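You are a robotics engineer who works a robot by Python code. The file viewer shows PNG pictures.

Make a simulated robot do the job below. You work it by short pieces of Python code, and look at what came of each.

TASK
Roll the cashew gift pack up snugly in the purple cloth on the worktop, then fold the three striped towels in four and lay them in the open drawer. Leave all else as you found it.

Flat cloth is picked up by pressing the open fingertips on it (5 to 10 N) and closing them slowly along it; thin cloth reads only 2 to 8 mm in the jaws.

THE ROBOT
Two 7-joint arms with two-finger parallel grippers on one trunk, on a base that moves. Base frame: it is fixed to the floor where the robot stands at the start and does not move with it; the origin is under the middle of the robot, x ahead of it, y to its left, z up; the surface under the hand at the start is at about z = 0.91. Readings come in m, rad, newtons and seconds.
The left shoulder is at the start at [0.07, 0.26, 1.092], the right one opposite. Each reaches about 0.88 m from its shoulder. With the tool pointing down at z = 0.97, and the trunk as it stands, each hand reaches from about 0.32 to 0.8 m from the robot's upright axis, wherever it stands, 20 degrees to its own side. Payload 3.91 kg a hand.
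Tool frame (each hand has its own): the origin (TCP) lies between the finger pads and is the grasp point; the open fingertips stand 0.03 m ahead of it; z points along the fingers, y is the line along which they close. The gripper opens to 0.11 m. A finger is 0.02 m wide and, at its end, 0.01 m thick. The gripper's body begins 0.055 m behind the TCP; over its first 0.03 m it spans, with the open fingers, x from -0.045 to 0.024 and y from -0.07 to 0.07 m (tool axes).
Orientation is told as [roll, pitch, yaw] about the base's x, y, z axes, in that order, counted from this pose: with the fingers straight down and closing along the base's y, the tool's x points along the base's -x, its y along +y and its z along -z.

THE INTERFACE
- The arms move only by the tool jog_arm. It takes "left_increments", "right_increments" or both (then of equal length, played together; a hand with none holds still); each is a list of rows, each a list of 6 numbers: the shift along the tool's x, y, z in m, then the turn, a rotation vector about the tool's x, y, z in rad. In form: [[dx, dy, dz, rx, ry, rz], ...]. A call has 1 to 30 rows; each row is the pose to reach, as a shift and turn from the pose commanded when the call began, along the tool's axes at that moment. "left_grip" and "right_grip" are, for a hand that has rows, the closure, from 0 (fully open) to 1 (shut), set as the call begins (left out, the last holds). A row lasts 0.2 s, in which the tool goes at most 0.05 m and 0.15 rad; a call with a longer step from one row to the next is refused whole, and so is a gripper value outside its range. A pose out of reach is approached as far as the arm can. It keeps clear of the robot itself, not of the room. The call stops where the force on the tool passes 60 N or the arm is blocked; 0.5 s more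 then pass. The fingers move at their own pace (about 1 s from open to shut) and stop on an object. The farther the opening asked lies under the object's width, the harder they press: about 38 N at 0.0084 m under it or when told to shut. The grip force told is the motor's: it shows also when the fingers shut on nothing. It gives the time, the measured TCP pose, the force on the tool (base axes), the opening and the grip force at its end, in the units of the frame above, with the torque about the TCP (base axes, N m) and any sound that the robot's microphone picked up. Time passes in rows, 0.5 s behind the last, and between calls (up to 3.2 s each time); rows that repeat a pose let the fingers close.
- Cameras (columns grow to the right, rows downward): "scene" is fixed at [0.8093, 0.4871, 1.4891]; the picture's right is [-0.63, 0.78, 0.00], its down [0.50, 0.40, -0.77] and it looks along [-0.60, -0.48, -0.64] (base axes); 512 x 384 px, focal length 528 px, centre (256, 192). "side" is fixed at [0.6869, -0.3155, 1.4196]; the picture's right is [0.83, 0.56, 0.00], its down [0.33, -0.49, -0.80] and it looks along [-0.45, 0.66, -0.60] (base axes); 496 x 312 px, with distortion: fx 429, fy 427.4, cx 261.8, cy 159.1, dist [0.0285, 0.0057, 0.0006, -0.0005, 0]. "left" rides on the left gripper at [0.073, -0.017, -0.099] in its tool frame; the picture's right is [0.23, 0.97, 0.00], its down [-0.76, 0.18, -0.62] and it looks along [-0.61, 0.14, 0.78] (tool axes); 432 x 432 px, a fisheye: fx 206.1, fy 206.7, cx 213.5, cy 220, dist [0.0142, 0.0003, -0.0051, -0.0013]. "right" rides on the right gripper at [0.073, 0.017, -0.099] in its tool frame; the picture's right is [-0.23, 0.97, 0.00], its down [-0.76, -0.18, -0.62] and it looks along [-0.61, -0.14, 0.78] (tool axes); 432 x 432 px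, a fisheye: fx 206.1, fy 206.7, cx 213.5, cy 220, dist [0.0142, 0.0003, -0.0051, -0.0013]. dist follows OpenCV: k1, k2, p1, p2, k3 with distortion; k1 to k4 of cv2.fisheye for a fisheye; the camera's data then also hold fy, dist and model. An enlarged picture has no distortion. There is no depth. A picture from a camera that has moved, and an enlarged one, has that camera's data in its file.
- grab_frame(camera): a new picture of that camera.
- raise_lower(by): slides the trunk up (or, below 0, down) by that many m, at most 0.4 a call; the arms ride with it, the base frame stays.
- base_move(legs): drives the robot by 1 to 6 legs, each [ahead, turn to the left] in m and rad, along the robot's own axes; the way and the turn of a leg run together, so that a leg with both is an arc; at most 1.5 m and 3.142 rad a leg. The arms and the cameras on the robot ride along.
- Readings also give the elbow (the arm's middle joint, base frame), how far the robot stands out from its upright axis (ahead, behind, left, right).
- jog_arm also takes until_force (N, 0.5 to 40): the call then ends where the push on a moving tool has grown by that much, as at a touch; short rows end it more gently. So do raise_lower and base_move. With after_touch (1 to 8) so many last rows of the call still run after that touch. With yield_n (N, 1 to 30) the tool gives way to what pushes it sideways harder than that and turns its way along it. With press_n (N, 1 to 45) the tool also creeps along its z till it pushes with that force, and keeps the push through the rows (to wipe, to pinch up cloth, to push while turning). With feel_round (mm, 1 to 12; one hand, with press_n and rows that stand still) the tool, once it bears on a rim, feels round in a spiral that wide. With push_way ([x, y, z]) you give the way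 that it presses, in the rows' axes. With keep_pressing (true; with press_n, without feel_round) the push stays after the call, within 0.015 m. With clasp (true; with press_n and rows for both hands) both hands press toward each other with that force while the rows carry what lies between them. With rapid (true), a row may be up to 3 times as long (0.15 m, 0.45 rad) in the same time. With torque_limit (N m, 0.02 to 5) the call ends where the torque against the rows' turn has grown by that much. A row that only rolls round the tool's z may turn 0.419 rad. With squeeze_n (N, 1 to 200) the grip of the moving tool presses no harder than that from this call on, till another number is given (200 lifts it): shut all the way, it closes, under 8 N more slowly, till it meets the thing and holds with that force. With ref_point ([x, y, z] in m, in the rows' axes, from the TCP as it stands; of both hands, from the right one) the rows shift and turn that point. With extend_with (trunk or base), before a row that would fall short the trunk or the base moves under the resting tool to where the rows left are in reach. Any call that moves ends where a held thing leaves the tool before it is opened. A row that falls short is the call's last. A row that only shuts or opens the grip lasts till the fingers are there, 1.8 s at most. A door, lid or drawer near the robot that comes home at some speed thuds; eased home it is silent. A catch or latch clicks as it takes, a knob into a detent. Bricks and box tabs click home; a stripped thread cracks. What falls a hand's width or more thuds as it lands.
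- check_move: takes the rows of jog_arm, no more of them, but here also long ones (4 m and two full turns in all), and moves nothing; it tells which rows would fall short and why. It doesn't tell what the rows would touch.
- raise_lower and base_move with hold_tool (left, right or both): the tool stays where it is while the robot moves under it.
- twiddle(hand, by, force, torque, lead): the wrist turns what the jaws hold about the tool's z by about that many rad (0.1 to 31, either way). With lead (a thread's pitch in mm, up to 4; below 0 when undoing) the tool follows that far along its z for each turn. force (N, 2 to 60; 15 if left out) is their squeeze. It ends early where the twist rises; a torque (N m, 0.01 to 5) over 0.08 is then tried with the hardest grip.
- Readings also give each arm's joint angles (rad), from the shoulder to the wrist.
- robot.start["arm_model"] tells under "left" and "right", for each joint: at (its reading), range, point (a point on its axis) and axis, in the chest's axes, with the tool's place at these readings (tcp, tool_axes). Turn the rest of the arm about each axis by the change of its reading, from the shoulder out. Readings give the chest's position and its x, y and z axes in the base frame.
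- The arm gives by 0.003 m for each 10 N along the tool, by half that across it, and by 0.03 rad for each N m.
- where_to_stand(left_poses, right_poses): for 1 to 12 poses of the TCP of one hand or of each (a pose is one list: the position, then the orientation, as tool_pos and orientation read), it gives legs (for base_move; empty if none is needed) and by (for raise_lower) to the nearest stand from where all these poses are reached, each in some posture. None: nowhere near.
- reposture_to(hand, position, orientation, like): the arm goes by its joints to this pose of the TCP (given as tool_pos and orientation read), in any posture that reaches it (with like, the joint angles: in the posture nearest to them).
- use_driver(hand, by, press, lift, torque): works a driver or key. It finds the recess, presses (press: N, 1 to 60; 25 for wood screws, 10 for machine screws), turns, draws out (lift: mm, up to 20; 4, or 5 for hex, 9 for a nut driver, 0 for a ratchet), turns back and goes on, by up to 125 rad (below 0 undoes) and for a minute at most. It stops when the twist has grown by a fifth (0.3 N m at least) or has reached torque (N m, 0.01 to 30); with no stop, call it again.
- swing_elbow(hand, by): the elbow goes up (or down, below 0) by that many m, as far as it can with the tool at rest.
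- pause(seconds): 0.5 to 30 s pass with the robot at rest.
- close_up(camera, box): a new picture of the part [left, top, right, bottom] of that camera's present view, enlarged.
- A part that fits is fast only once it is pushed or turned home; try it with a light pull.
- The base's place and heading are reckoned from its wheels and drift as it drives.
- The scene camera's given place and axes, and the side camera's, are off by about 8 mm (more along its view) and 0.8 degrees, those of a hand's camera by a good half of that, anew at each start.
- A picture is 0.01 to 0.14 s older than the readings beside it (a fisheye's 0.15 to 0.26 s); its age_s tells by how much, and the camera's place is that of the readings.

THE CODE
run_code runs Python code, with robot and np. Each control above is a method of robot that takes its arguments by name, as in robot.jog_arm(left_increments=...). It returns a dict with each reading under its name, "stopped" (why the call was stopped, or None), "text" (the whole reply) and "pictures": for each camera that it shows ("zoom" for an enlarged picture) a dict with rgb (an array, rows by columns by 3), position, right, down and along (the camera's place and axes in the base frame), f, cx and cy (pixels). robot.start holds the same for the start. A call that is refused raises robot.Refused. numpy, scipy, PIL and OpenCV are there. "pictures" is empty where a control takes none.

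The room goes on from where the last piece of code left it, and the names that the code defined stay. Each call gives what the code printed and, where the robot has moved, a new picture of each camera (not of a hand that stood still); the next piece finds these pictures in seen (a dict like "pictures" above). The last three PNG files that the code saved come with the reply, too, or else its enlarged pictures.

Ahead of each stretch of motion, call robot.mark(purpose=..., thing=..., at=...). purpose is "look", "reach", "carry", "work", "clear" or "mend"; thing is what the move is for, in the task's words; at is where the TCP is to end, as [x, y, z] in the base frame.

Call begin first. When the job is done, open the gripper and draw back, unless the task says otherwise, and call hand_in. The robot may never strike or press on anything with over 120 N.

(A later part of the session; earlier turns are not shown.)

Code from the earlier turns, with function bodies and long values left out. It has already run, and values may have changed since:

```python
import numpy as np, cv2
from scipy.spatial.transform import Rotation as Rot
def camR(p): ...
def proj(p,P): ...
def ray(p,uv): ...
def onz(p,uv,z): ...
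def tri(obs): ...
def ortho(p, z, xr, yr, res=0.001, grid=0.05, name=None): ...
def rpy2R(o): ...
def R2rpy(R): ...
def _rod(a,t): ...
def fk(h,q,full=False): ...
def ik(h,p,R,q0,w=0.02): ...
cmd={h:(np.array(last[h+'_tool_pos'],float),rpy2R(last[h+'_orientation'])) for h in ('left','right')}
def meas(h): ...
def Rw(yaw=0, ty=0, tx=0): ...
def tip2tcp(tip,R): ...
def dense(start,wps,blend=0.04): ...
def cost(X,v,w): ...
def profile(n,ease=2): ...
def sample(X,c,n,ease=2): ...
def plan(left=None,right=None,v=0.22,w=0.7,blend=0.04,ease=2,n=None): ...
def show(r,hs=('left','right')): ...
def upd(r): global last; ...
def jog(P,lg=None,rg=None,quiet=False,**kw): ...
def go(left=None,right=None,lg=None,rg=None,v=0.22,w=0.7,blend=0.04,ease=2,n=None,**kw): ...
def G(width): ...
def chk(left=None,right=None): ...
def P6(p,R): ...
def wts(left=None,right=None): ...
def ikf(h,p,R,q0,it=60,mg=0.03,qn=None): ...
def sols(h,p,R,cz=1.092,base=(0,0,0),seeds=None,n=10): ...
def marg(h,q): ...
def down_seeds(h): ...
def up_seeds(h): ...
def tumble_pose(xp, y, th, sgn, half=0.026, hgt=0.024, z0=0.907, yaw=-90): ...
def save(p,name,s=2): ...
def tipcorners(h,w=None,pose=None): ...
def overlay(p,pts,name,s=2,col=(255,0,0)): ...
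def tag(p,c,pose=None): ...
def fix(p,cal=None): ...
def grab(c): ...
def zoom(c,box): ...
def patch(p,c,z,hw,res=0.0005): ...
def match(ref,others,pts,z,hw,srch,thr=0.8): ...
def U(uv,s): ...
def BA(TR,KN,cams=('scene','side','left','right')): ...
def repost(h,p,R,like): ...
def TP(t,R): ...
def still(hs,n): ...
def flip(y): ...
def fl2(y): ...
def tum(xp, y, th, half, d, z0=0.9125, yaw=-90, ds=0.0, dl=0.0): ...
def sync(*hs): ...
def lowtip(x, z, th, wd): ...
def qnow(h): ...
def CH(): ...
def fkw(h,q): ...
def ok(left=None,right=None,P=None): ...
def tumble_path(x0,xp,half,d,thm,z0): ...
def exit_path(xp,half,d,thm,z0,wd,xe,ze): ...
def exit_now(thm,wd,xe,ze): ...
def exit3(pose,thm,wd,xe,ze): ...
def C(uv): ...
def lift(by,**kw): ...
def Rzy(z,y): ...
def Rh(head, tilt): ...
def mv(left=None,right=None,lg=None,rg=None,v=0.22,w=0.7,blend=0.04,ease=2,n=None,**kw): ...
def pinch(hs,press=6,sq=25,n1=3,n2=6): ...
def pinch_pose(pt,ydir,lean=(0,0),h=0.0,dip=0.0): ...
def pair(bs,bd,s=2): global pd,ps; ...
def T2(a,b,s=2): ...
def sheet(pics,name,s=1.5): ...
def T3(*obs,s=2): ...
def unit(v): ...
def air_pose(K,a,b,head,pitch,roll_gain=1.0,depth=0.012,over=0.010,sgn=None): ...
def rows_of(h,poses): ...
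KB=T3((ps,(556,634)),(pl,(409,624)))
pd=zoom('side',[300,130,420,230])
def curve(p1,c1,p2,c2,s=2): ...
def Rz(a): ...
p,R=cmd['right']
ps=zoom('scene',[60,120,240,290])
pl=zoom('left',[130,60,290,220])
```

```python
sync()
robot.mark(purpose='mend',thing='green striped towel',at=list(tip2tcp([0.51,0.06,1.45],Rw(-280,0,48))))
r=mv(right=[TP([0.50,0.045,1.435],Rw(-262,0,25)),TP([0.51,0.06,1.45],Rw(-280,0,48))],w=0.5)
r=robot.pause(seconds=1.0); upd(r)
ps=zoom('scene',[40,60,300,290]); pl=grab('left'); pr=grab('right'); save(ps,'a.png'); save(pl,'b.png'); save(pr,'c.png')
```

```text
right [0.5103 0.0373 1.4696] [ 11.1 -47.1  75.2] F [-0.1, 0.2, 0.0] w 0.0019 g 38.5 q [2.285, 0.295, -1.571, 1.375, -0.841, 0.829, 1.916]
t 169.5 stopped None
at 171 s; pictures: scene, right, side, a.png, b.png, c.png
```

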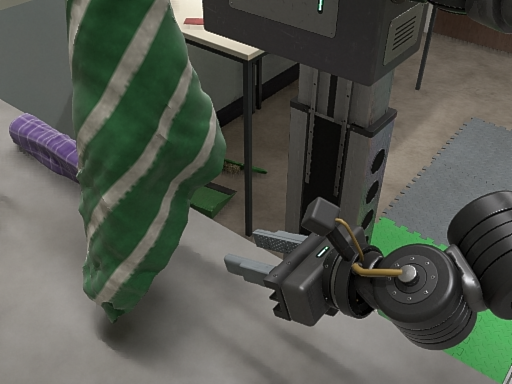

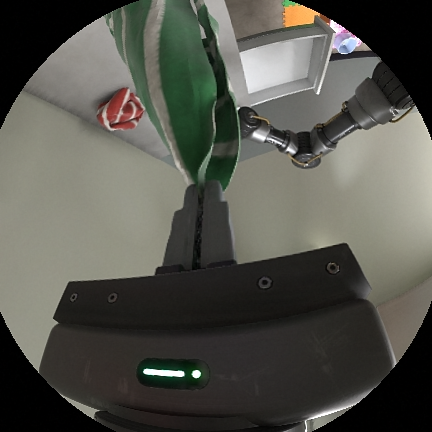

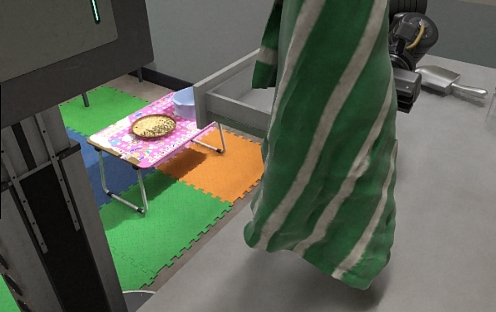

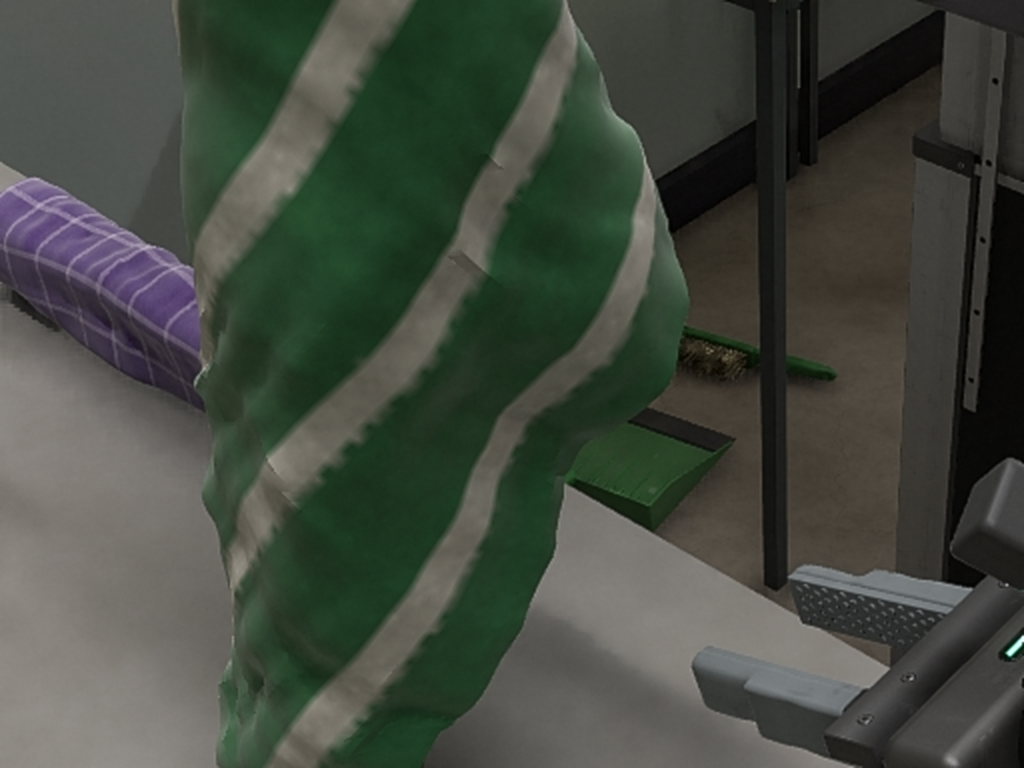

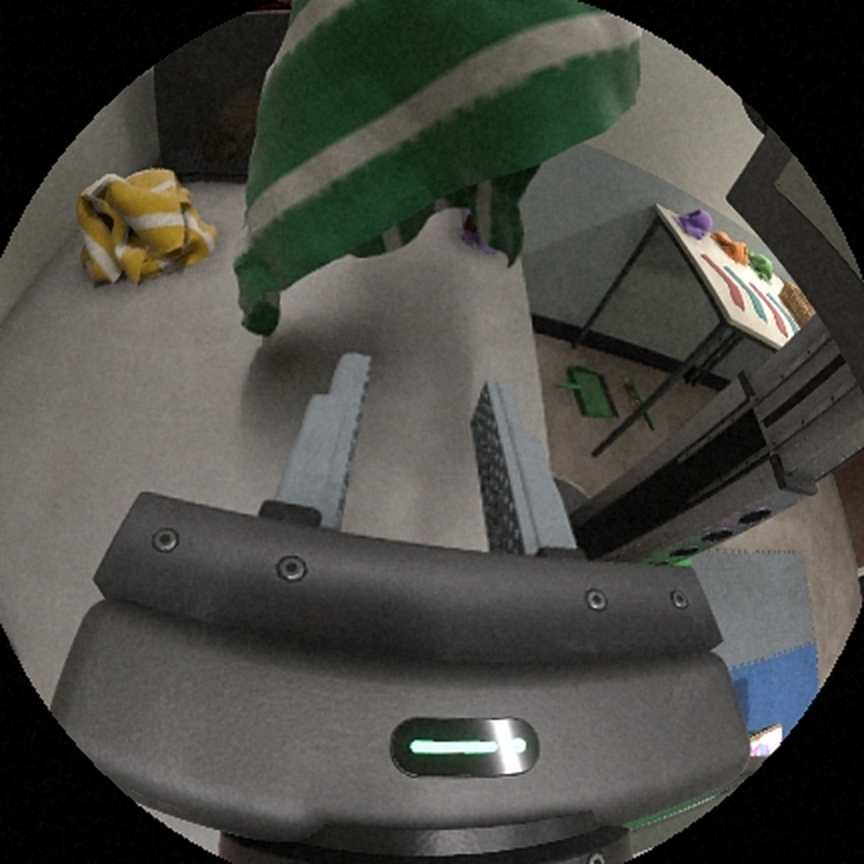

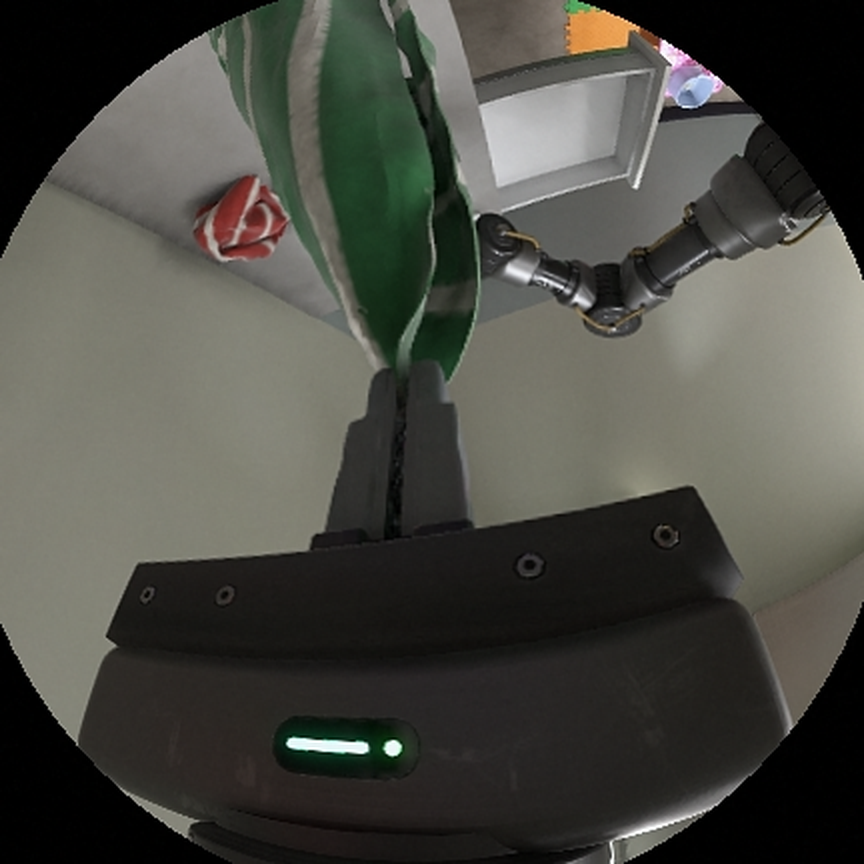

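```python
pl=zoom('left',[215,70,290,145]); pd=zoom('side',[215,130,345,275]); pr=zoom('right',[160,0,260,100]); save(pl,'a.png'); save(pd,'b.png'); save(pr,'c.png')
```

```text
at 172 s; pictures: a.png, b.png, c.png
```

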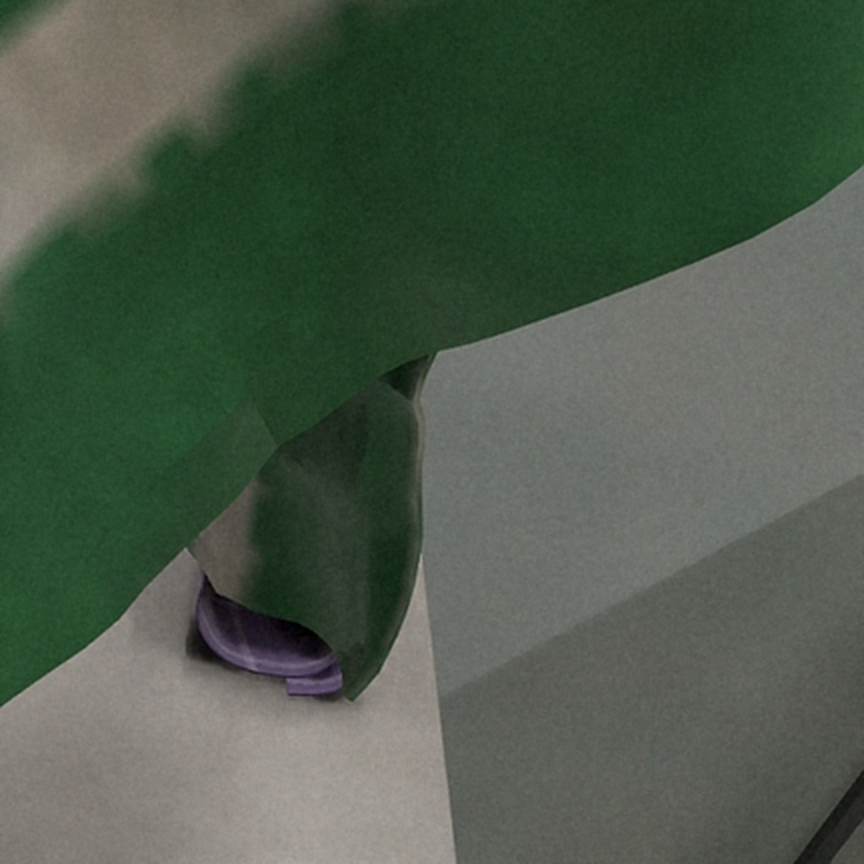

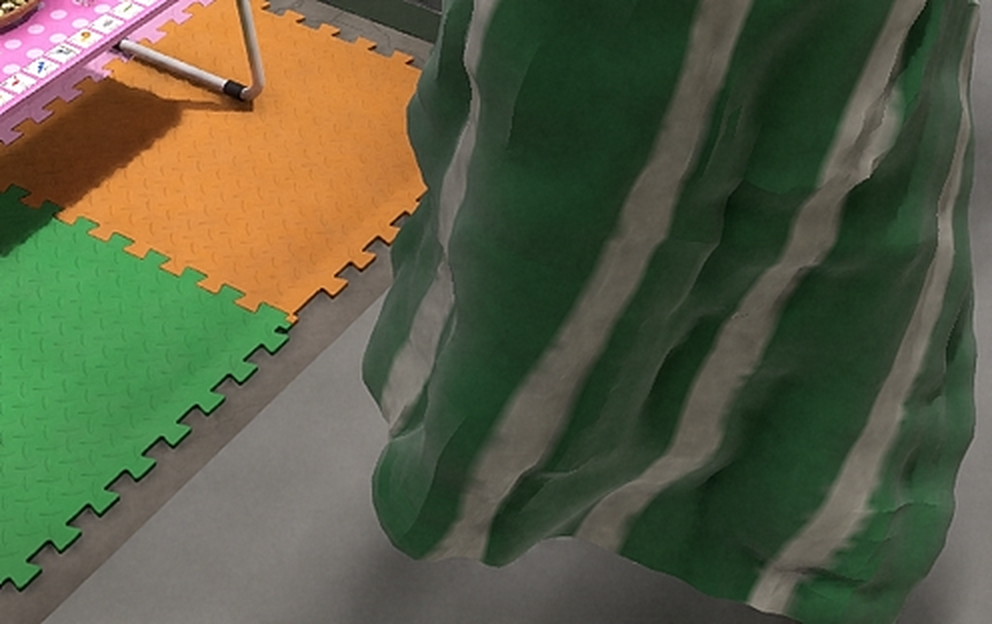

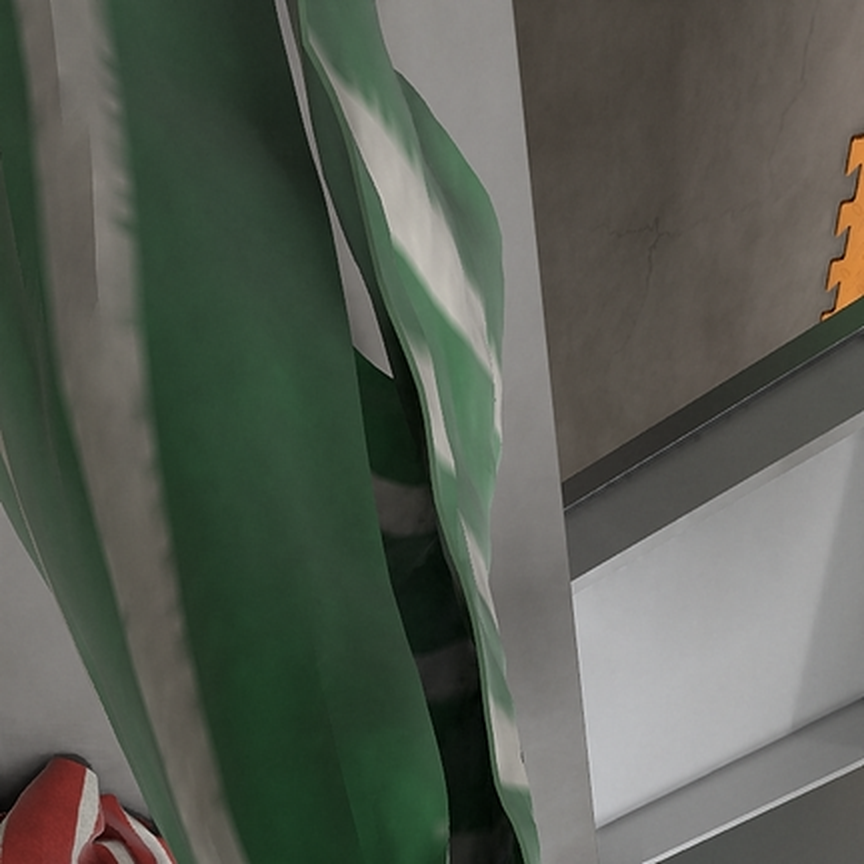

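```python
s1=T3((pl,(213,590)),(pd,(381,408))); s2=T3((pl,(188,545)),(pd,(391,432)))
d=ray(pl,U((350,701),2)); o=pl['position']
ts=np.arange(0.15,0.45,0.002); X=o+ts[:,None]*d; dist=np.linalg.norm(X-s1,axis=1); i=np.argmin(np.abs(dist[:dist.argmin()]-0.04)); K=X[i]; print(K,dist.min(),proj(pd,K)*2, np.linalg.norm(K-meas('right')[0]))
pl0=pl; sync()
RLg=Rw(-270,0,-80)
r=mv(left=[TP([K[0]+0.005,K[1]+0.07,K[2]+0.008],RLg)],v=0.15)
pl=zoom('left',[150,90,290,230]); save(pl,'a.png'); overlay(zoom('scene',[90,130,290,290]),{'K':K},'b.png')
```

```text
[0.4596 0.0118 1.0243] [0.0043 0.0043]
[0.4671 0.0042 1.0265] [0.0027 0.0027]
[0.4387 0.0451 1.0274] 0.030679016040088995 [398.1592 319.0119] 0.44818259062324367
left [0.4433 0.1435 1.0408] [ 0.5 79.8 90.5] F [1.2, 0.1, 3.0] w 0.0398 g 0.0 q [1.4, 0.96, -2.087, 1.96, 0.162, 0.527, -2.073]
t 173.9 stopped None
at 175 s; pictures: scene, left, side, a.png, b.png
```

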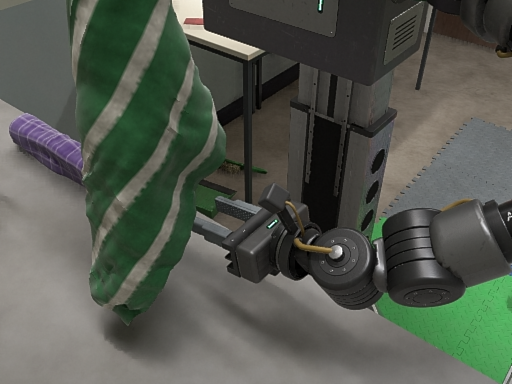

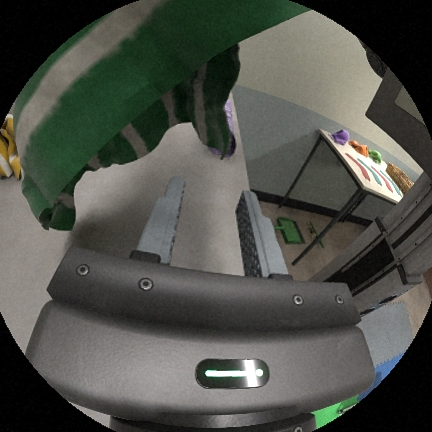

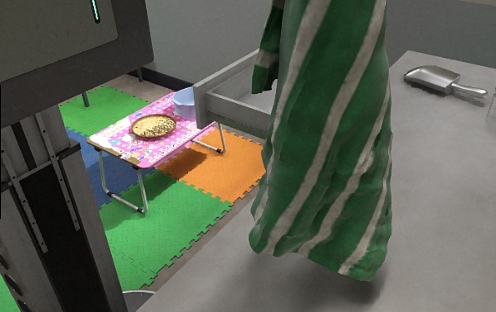

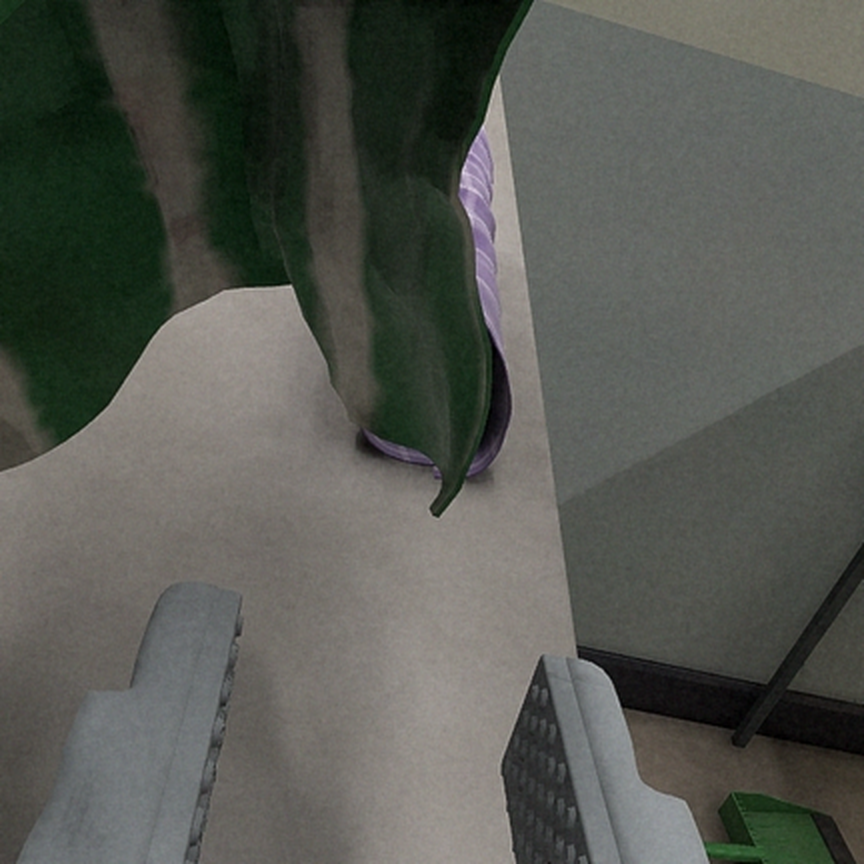

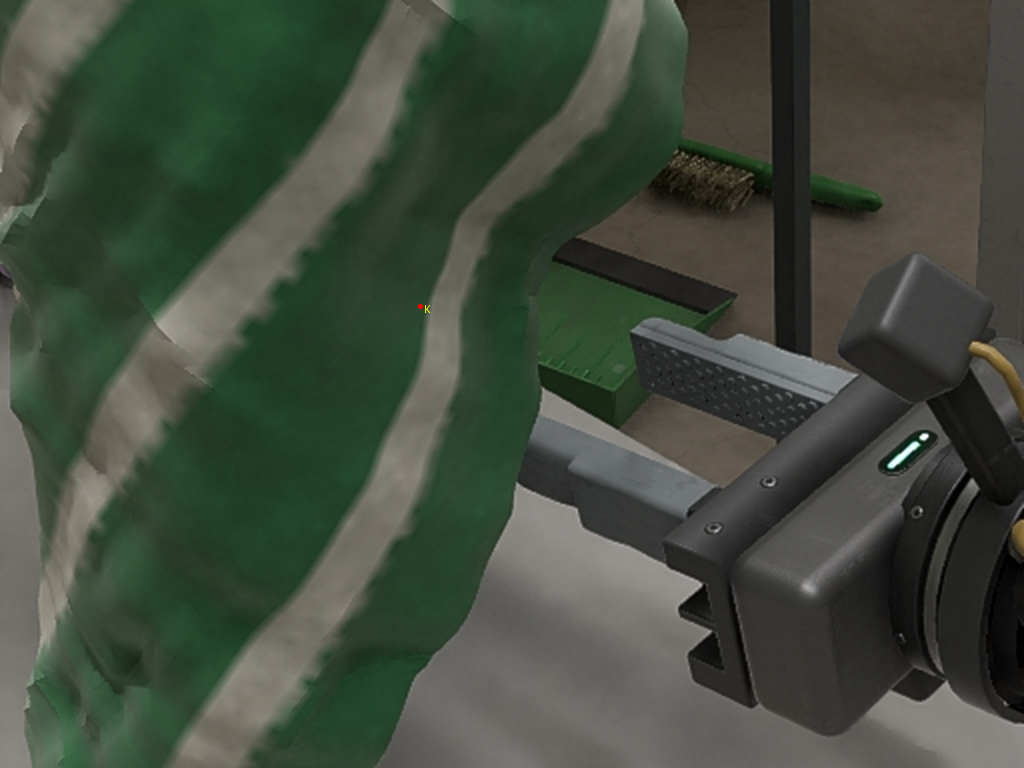

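```python
K=T3((pl0,(350,701)),(pl,(436,515)))
a=T3((pl0,(228,600)),(pl,(370,432)))
b=T3((pl0,(414,402)),(pl,(455,197)))
pl2=zoom('left',[150,90,290,230]); pd=zoom('side',[215,130,345,275]); save(pl2,'a.png'); overlay(pd,{'K':K,'a':a,'b':b},'b.png')
print(a-K,b-K)
```

```text
[0.4306 0.0209 1.0087] [0.0038 0.0038]
[ 0.4382 -0.1217  0.9439] [0.0032 0.0032]
[0.4426 0.0262 1.0684] [0.0006 0.0006]
[ 0.0076 -0.1426 -0.0648] [0.012  0.0054 0.0598]
at 175 s; pictures: a.png, b.png
```

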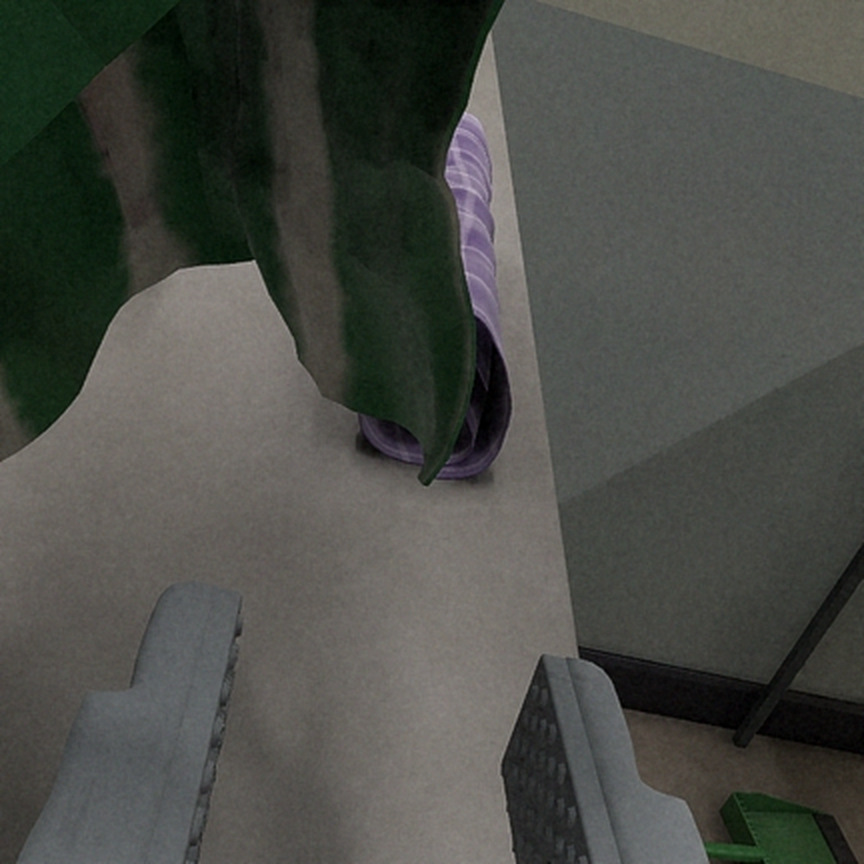

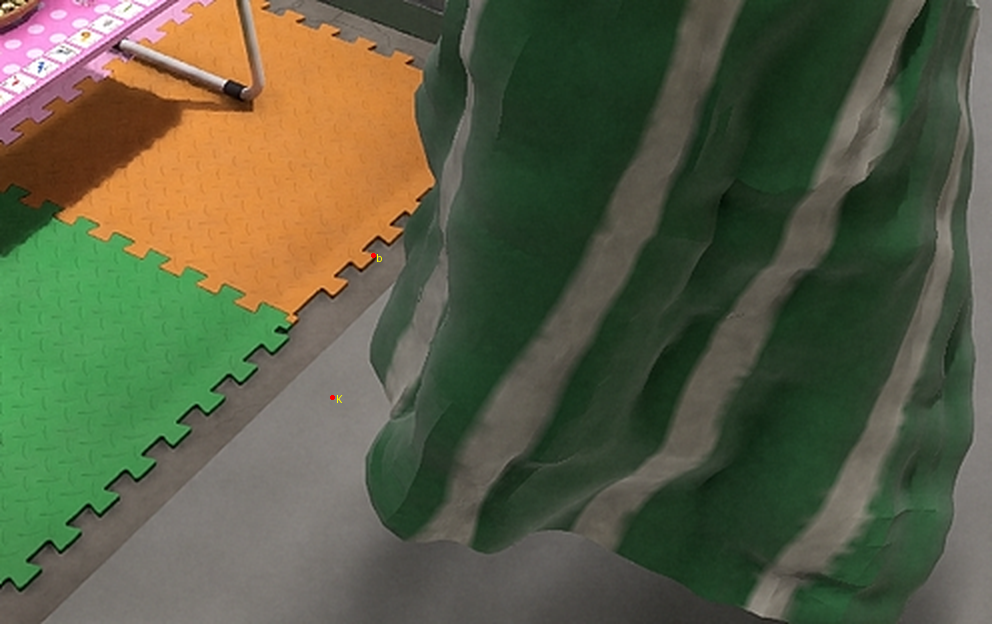

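```python
r=robot.pause(seconds=3); upd(r)
pl=zoom('left',[170,90,270,190]); pd=zoom('side',[235,165,305,250]); save(pl,'a.png'); save(pd,'b.png')
```

```text
at 178 s; pictures: scene, side, a.png, b.png
```

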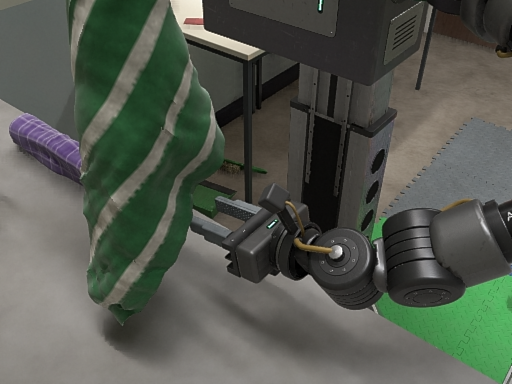

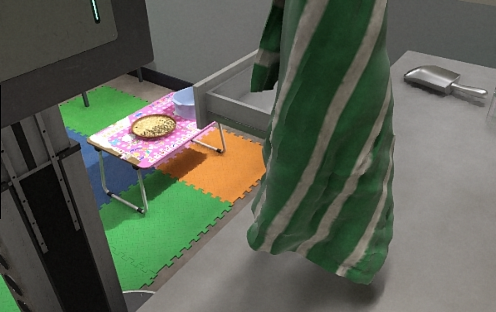

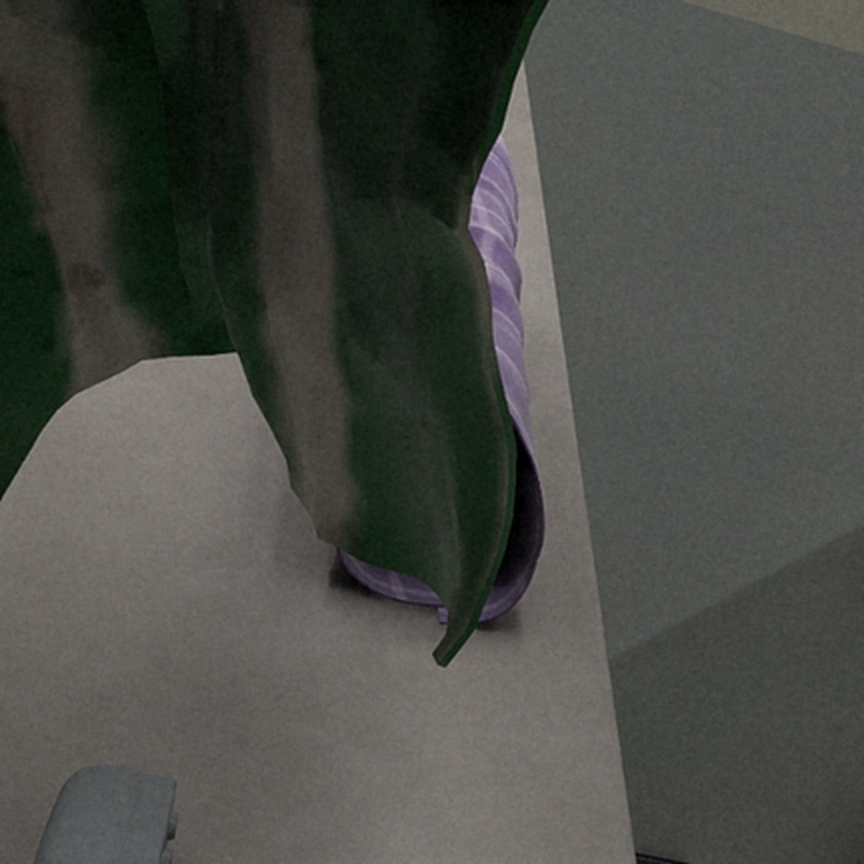

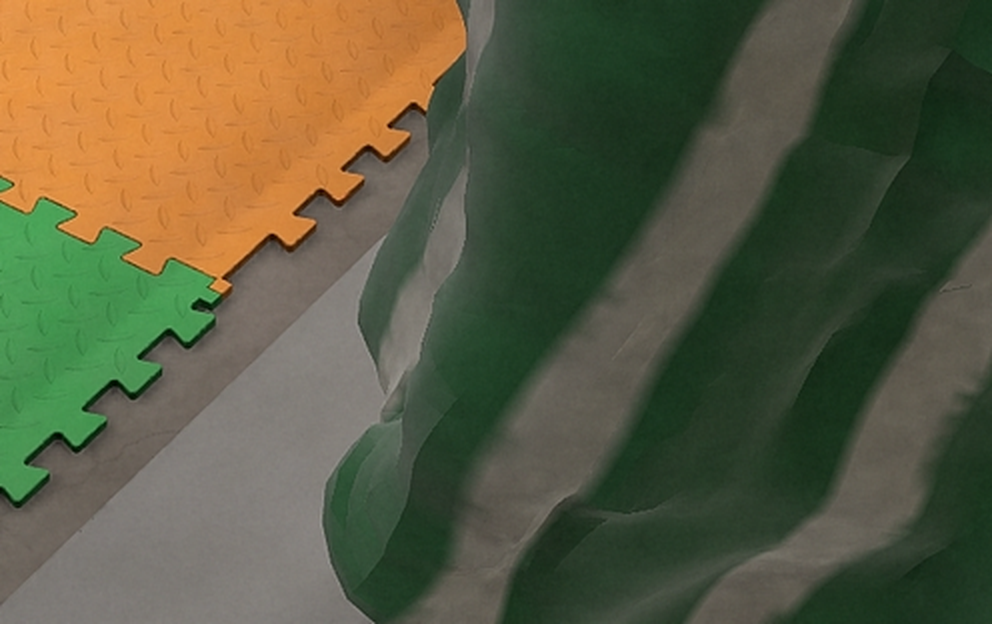

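```python
s1=T3((pl,(335,546)),(pd,(380,365))); s2=T3((pl,(290,485)),(pd,(388,400)))
e=curve(pd,[(358,320)],pl,[(335,546),(380,565),(420,578),(445,608),(440,665)])
d=ray(pl,U((440,664),2)); o=pl['position']
ts=np.arange(0.12,0.40,0.001); X=o+ts[:,None]*d; dist=np.linalg.norm(X-s1,axis=1)
for L_ in (0.034,0.038,0.042):
    i=np.argmin(np.abs(dist[:dist.argmin()]-L_)); print(L_,X[i],proj(pd,X[i])*2,np.linalg.norm(X[i]-meas('right')[0]))
print(T3((pl0,(350,701)),(pl,(440,664))))
```

```text
[0.4486 0.0268 1.0262] [0.0021 0.0021]
[0.4565 0.018  1.0291] [0.0021 0.0021]
(358, 320) [432. 593.] [0.4359 0.0348 1.0258] 0.0
0.034 [0.4355 0.0579 1.0293] [427.2722 234.9009] 0.44719913619857043
0.038 [0.4361 0.062  1.032 ] [442.9437 213.2997] 0.4446985266243948
0.042 [0.4367 0.0662 1.0346] [458.5644 191.7684] 0.44224030995270835
[0.4306 0.0188 1.0082] [0.0031 0.0031]
[0.4306 0.0188 1.0082]
at 178 s; pictures: none, as the robot has not moved
```

```python
sync()
t=np.array([0.4365,0.031,1.0385])
robot.mark(purpose='reach',thing='green striped towel',at=list(tip2tcp(t,RLg)))
r=mv(left=[TP(t-0.05*RLg[:,2],RLg),TP(t,RLg)],lg=G(0.03),v=0.08,blend=0.02,ease=1)
save(zoom('left',[160,130,280,250]),'a.png'); save(zoom('side',[235,165,305,250]),'b.png')
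```

```text
left [0.4366 0.0605 1.0448] [ 0.8 79.9 90.8] F [1.5, 0.1, 2.3] w 0.0298 g 0.0 q [1.349, 0.792, -2.019, 2.011, 0.166, 0.307, -2.049]
t 180.1 stopped None
at 181 s; pictures: scene, left, side, a.png, b.png
```

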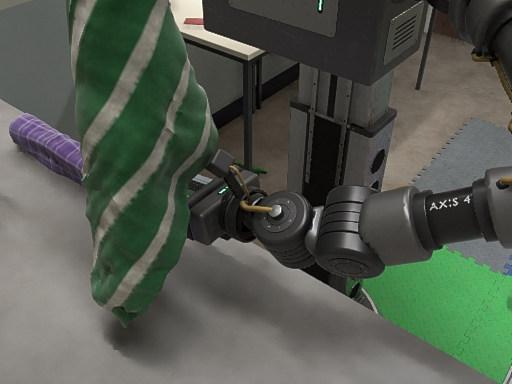

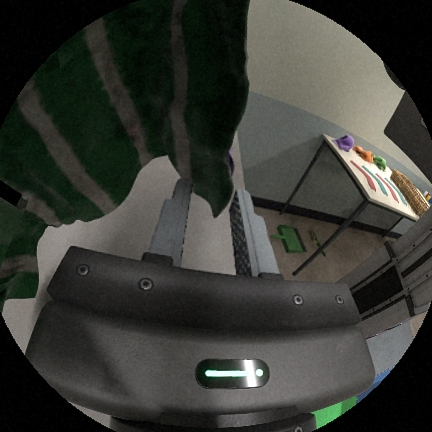

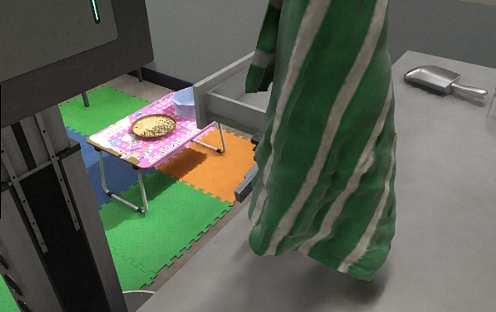

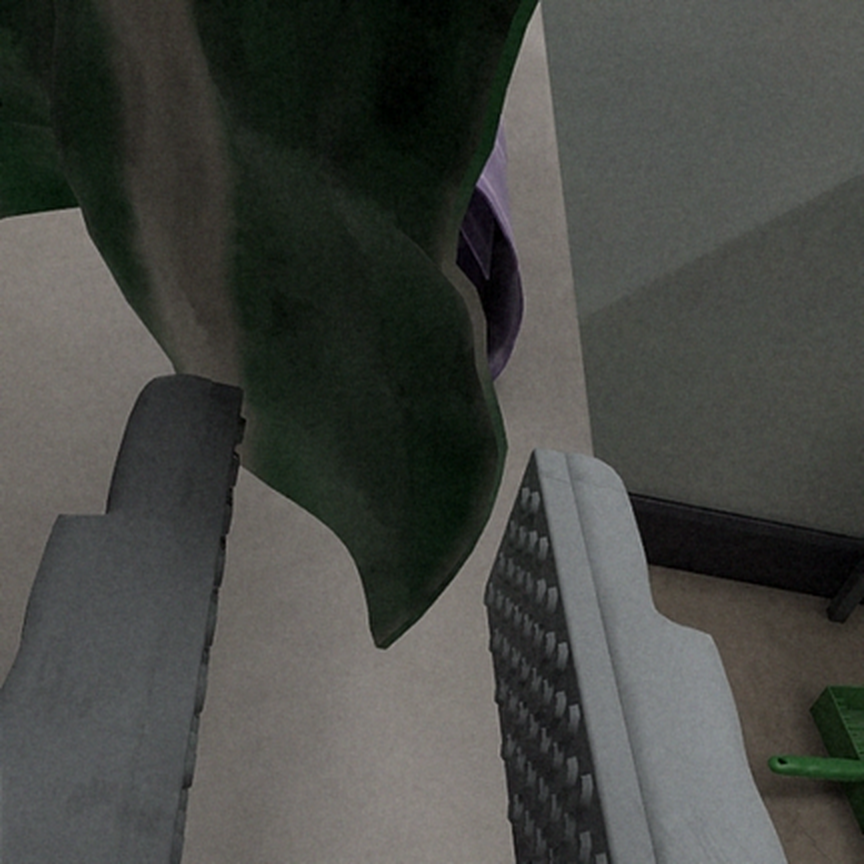

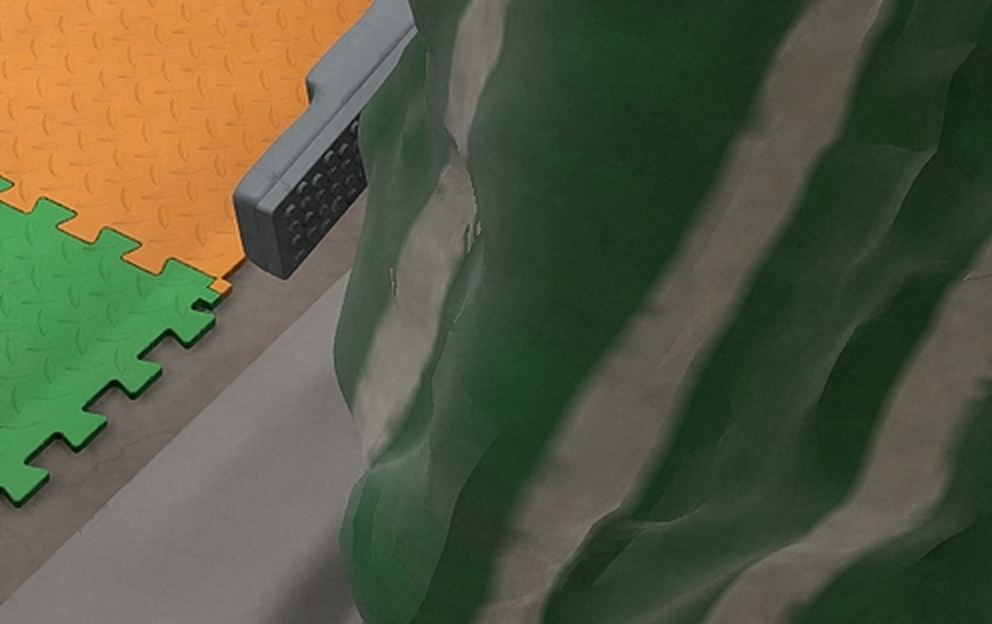

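```python
pl=zoom('left',[160,130,280,250]); pd=zoom('side',[235,165,305,250]); save(pl,'a.png'); save(pd,'b.png')
p,R=meas('left')
s1=T3((pl,(245,467)),(pd,(352,415)))
d=ray(pl,U((383,647),2)); o=pl['position']
for t_ in np.arange(0.125,0.175,0.005):
    X=o+t_*d; print(X,'tool',R.T@(X-p),np.linalg.norm(X-s1).round(3))
```

```text
[0.4501 0.0142 1.0259] [0.0008 0.0008]
[0.4362 0.0571 1.0452] tool [0.001  0.0004 0.0033] 0.049
[0.4355 0.0538 1.0415] tool [-0.0021  0.0011  0.0072] 0.045
[0.4348 0.0505 1.0378] tool [-0.0051  0.0018  0.0111] 0.041
[0.4341 0.0472 1.0341] tool [-0.0082  0.0025  0.015 ] 0.038
[0.4334 0.0439 1.0304] tool [-0.0112  0.0032  0.0189] 0.034
[0.4327 0.0405 1.0267] tool [-0.0143  0.0038  0.0228] 0.032
[0.432  0.0372 1.0231] tool [-0.0174  0.0045  0.0267] 0.029
[0.4313 0.0339 1.0194] tool [-0.0204  0.0052  0.0306] 0.028
[0.4306 0.0306 1.0157] tool [-0.0235  0.0059  0.0345] 0.027
[0.4299 0.0273 1.012 ] tool [-0.0265  0.0066  0.0384] 0.028
at 181 s; pictures: a.png, b.png
```

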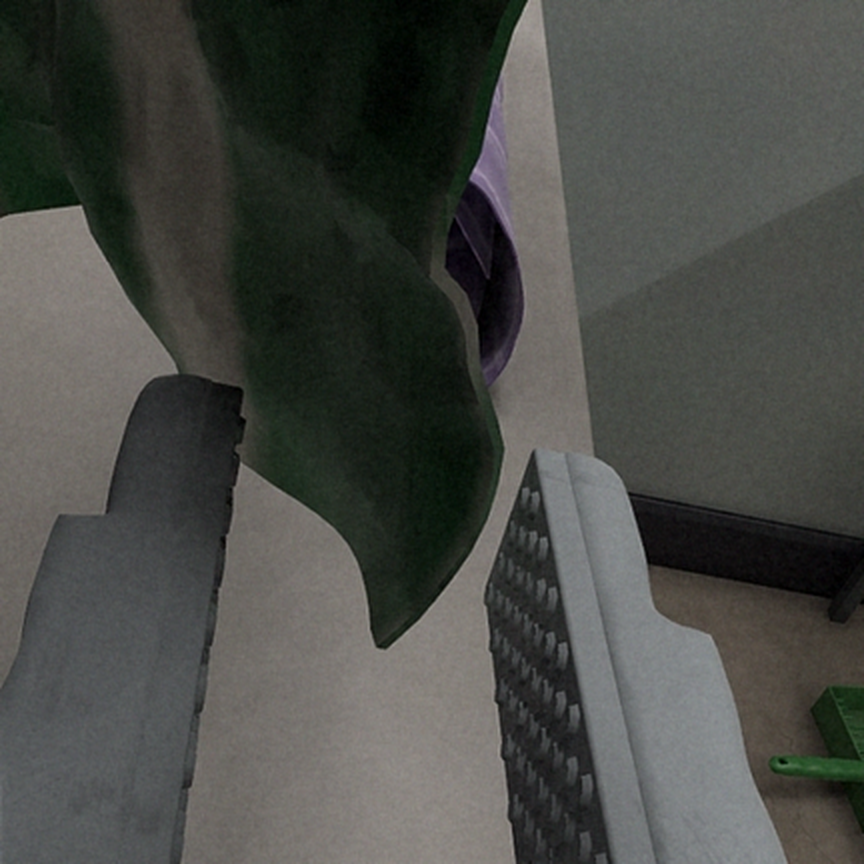

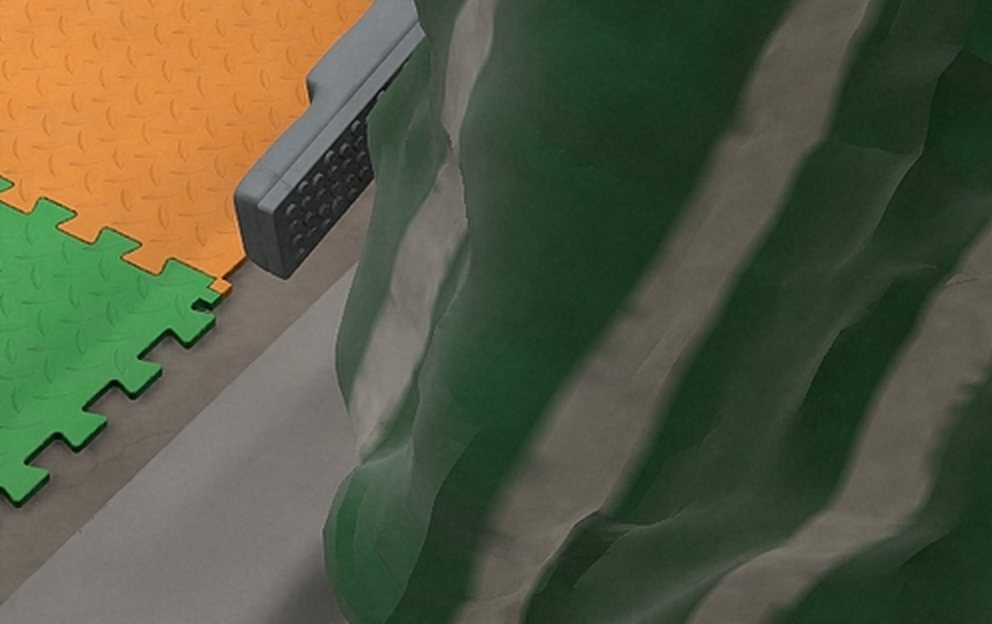

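```python
sync()
p,R=cmd['left']
r=mv(left=[(p+0.016*R[:,2]+[-0.002,0,0.002],R)],v=0.05,ease=0,quiet=True)
robot.mark(purpose='work',thing='green striped towel',at=list(cmd['left'][0]))
save(zoom('left',[160,130,280,250]),'a.png')
r=jog(still(['left'],1),lg=1)
save(zoom('left',[160,130,280,250]),'b.png')
```

```text
left [0.4345 0.0445 1.0439] [ 0.8 79.9 90.8] F [1.5, 0.1, 2.7] w 0.0019 g 37.5 q [1.356, 0.75, -2.037, 2.014, 0.188, 0.267, -2.039]
t 183.4 stopped None
at 184 s; pictures: scene, left, side, a.png, b.png
```

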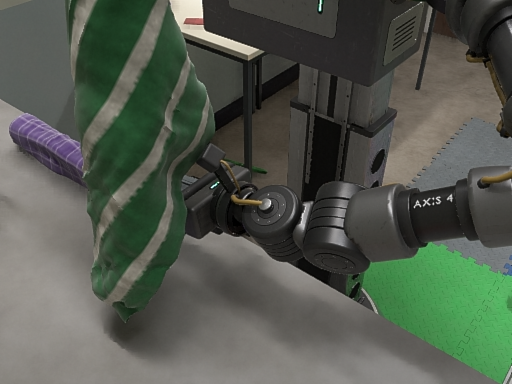

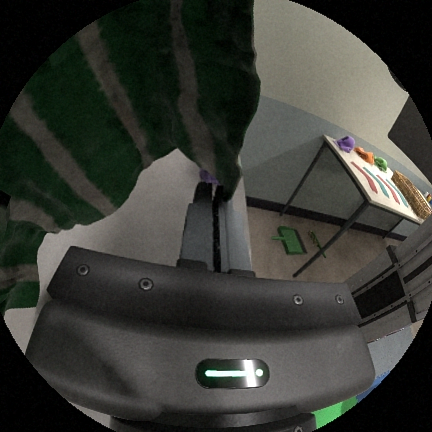

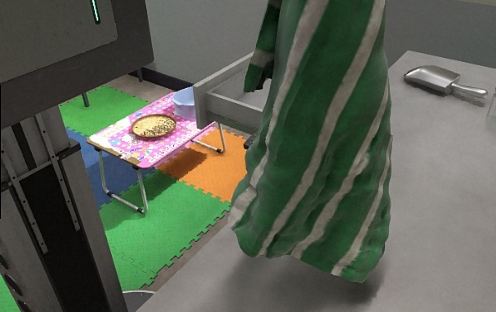

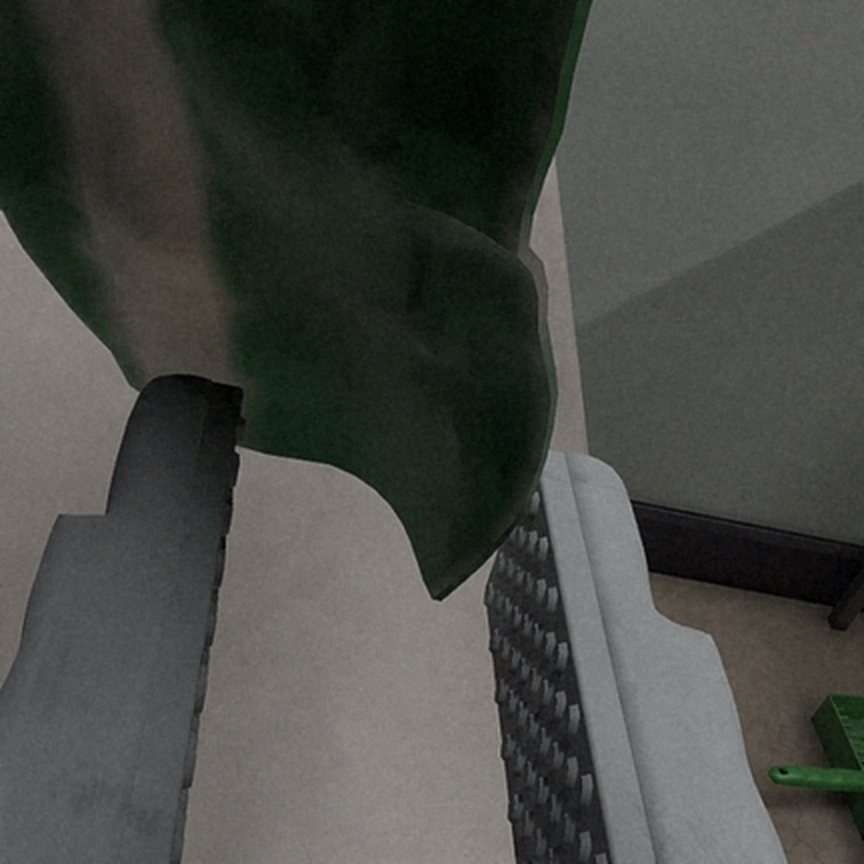

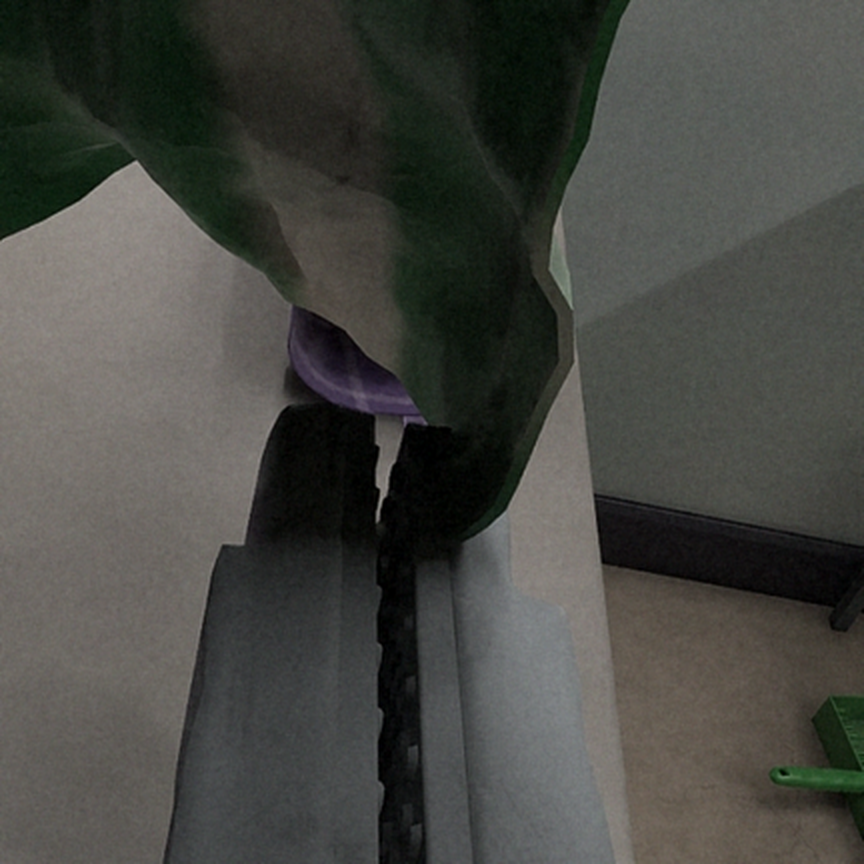

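```python
def bright(p,name,s=2,g=0.55):
    q=dict(p); q['rgb']=(255*(p['rgb']/255.)**g).astype(np.uint8); save(q,name,s)
bright(zoom('left',[190,160,260,230]),'a.png'); bright(zoom('side',[215,160,290,240]),'b.png',g=0.8)
```

```text
at 186 s; pictures: a.png, b.png
```

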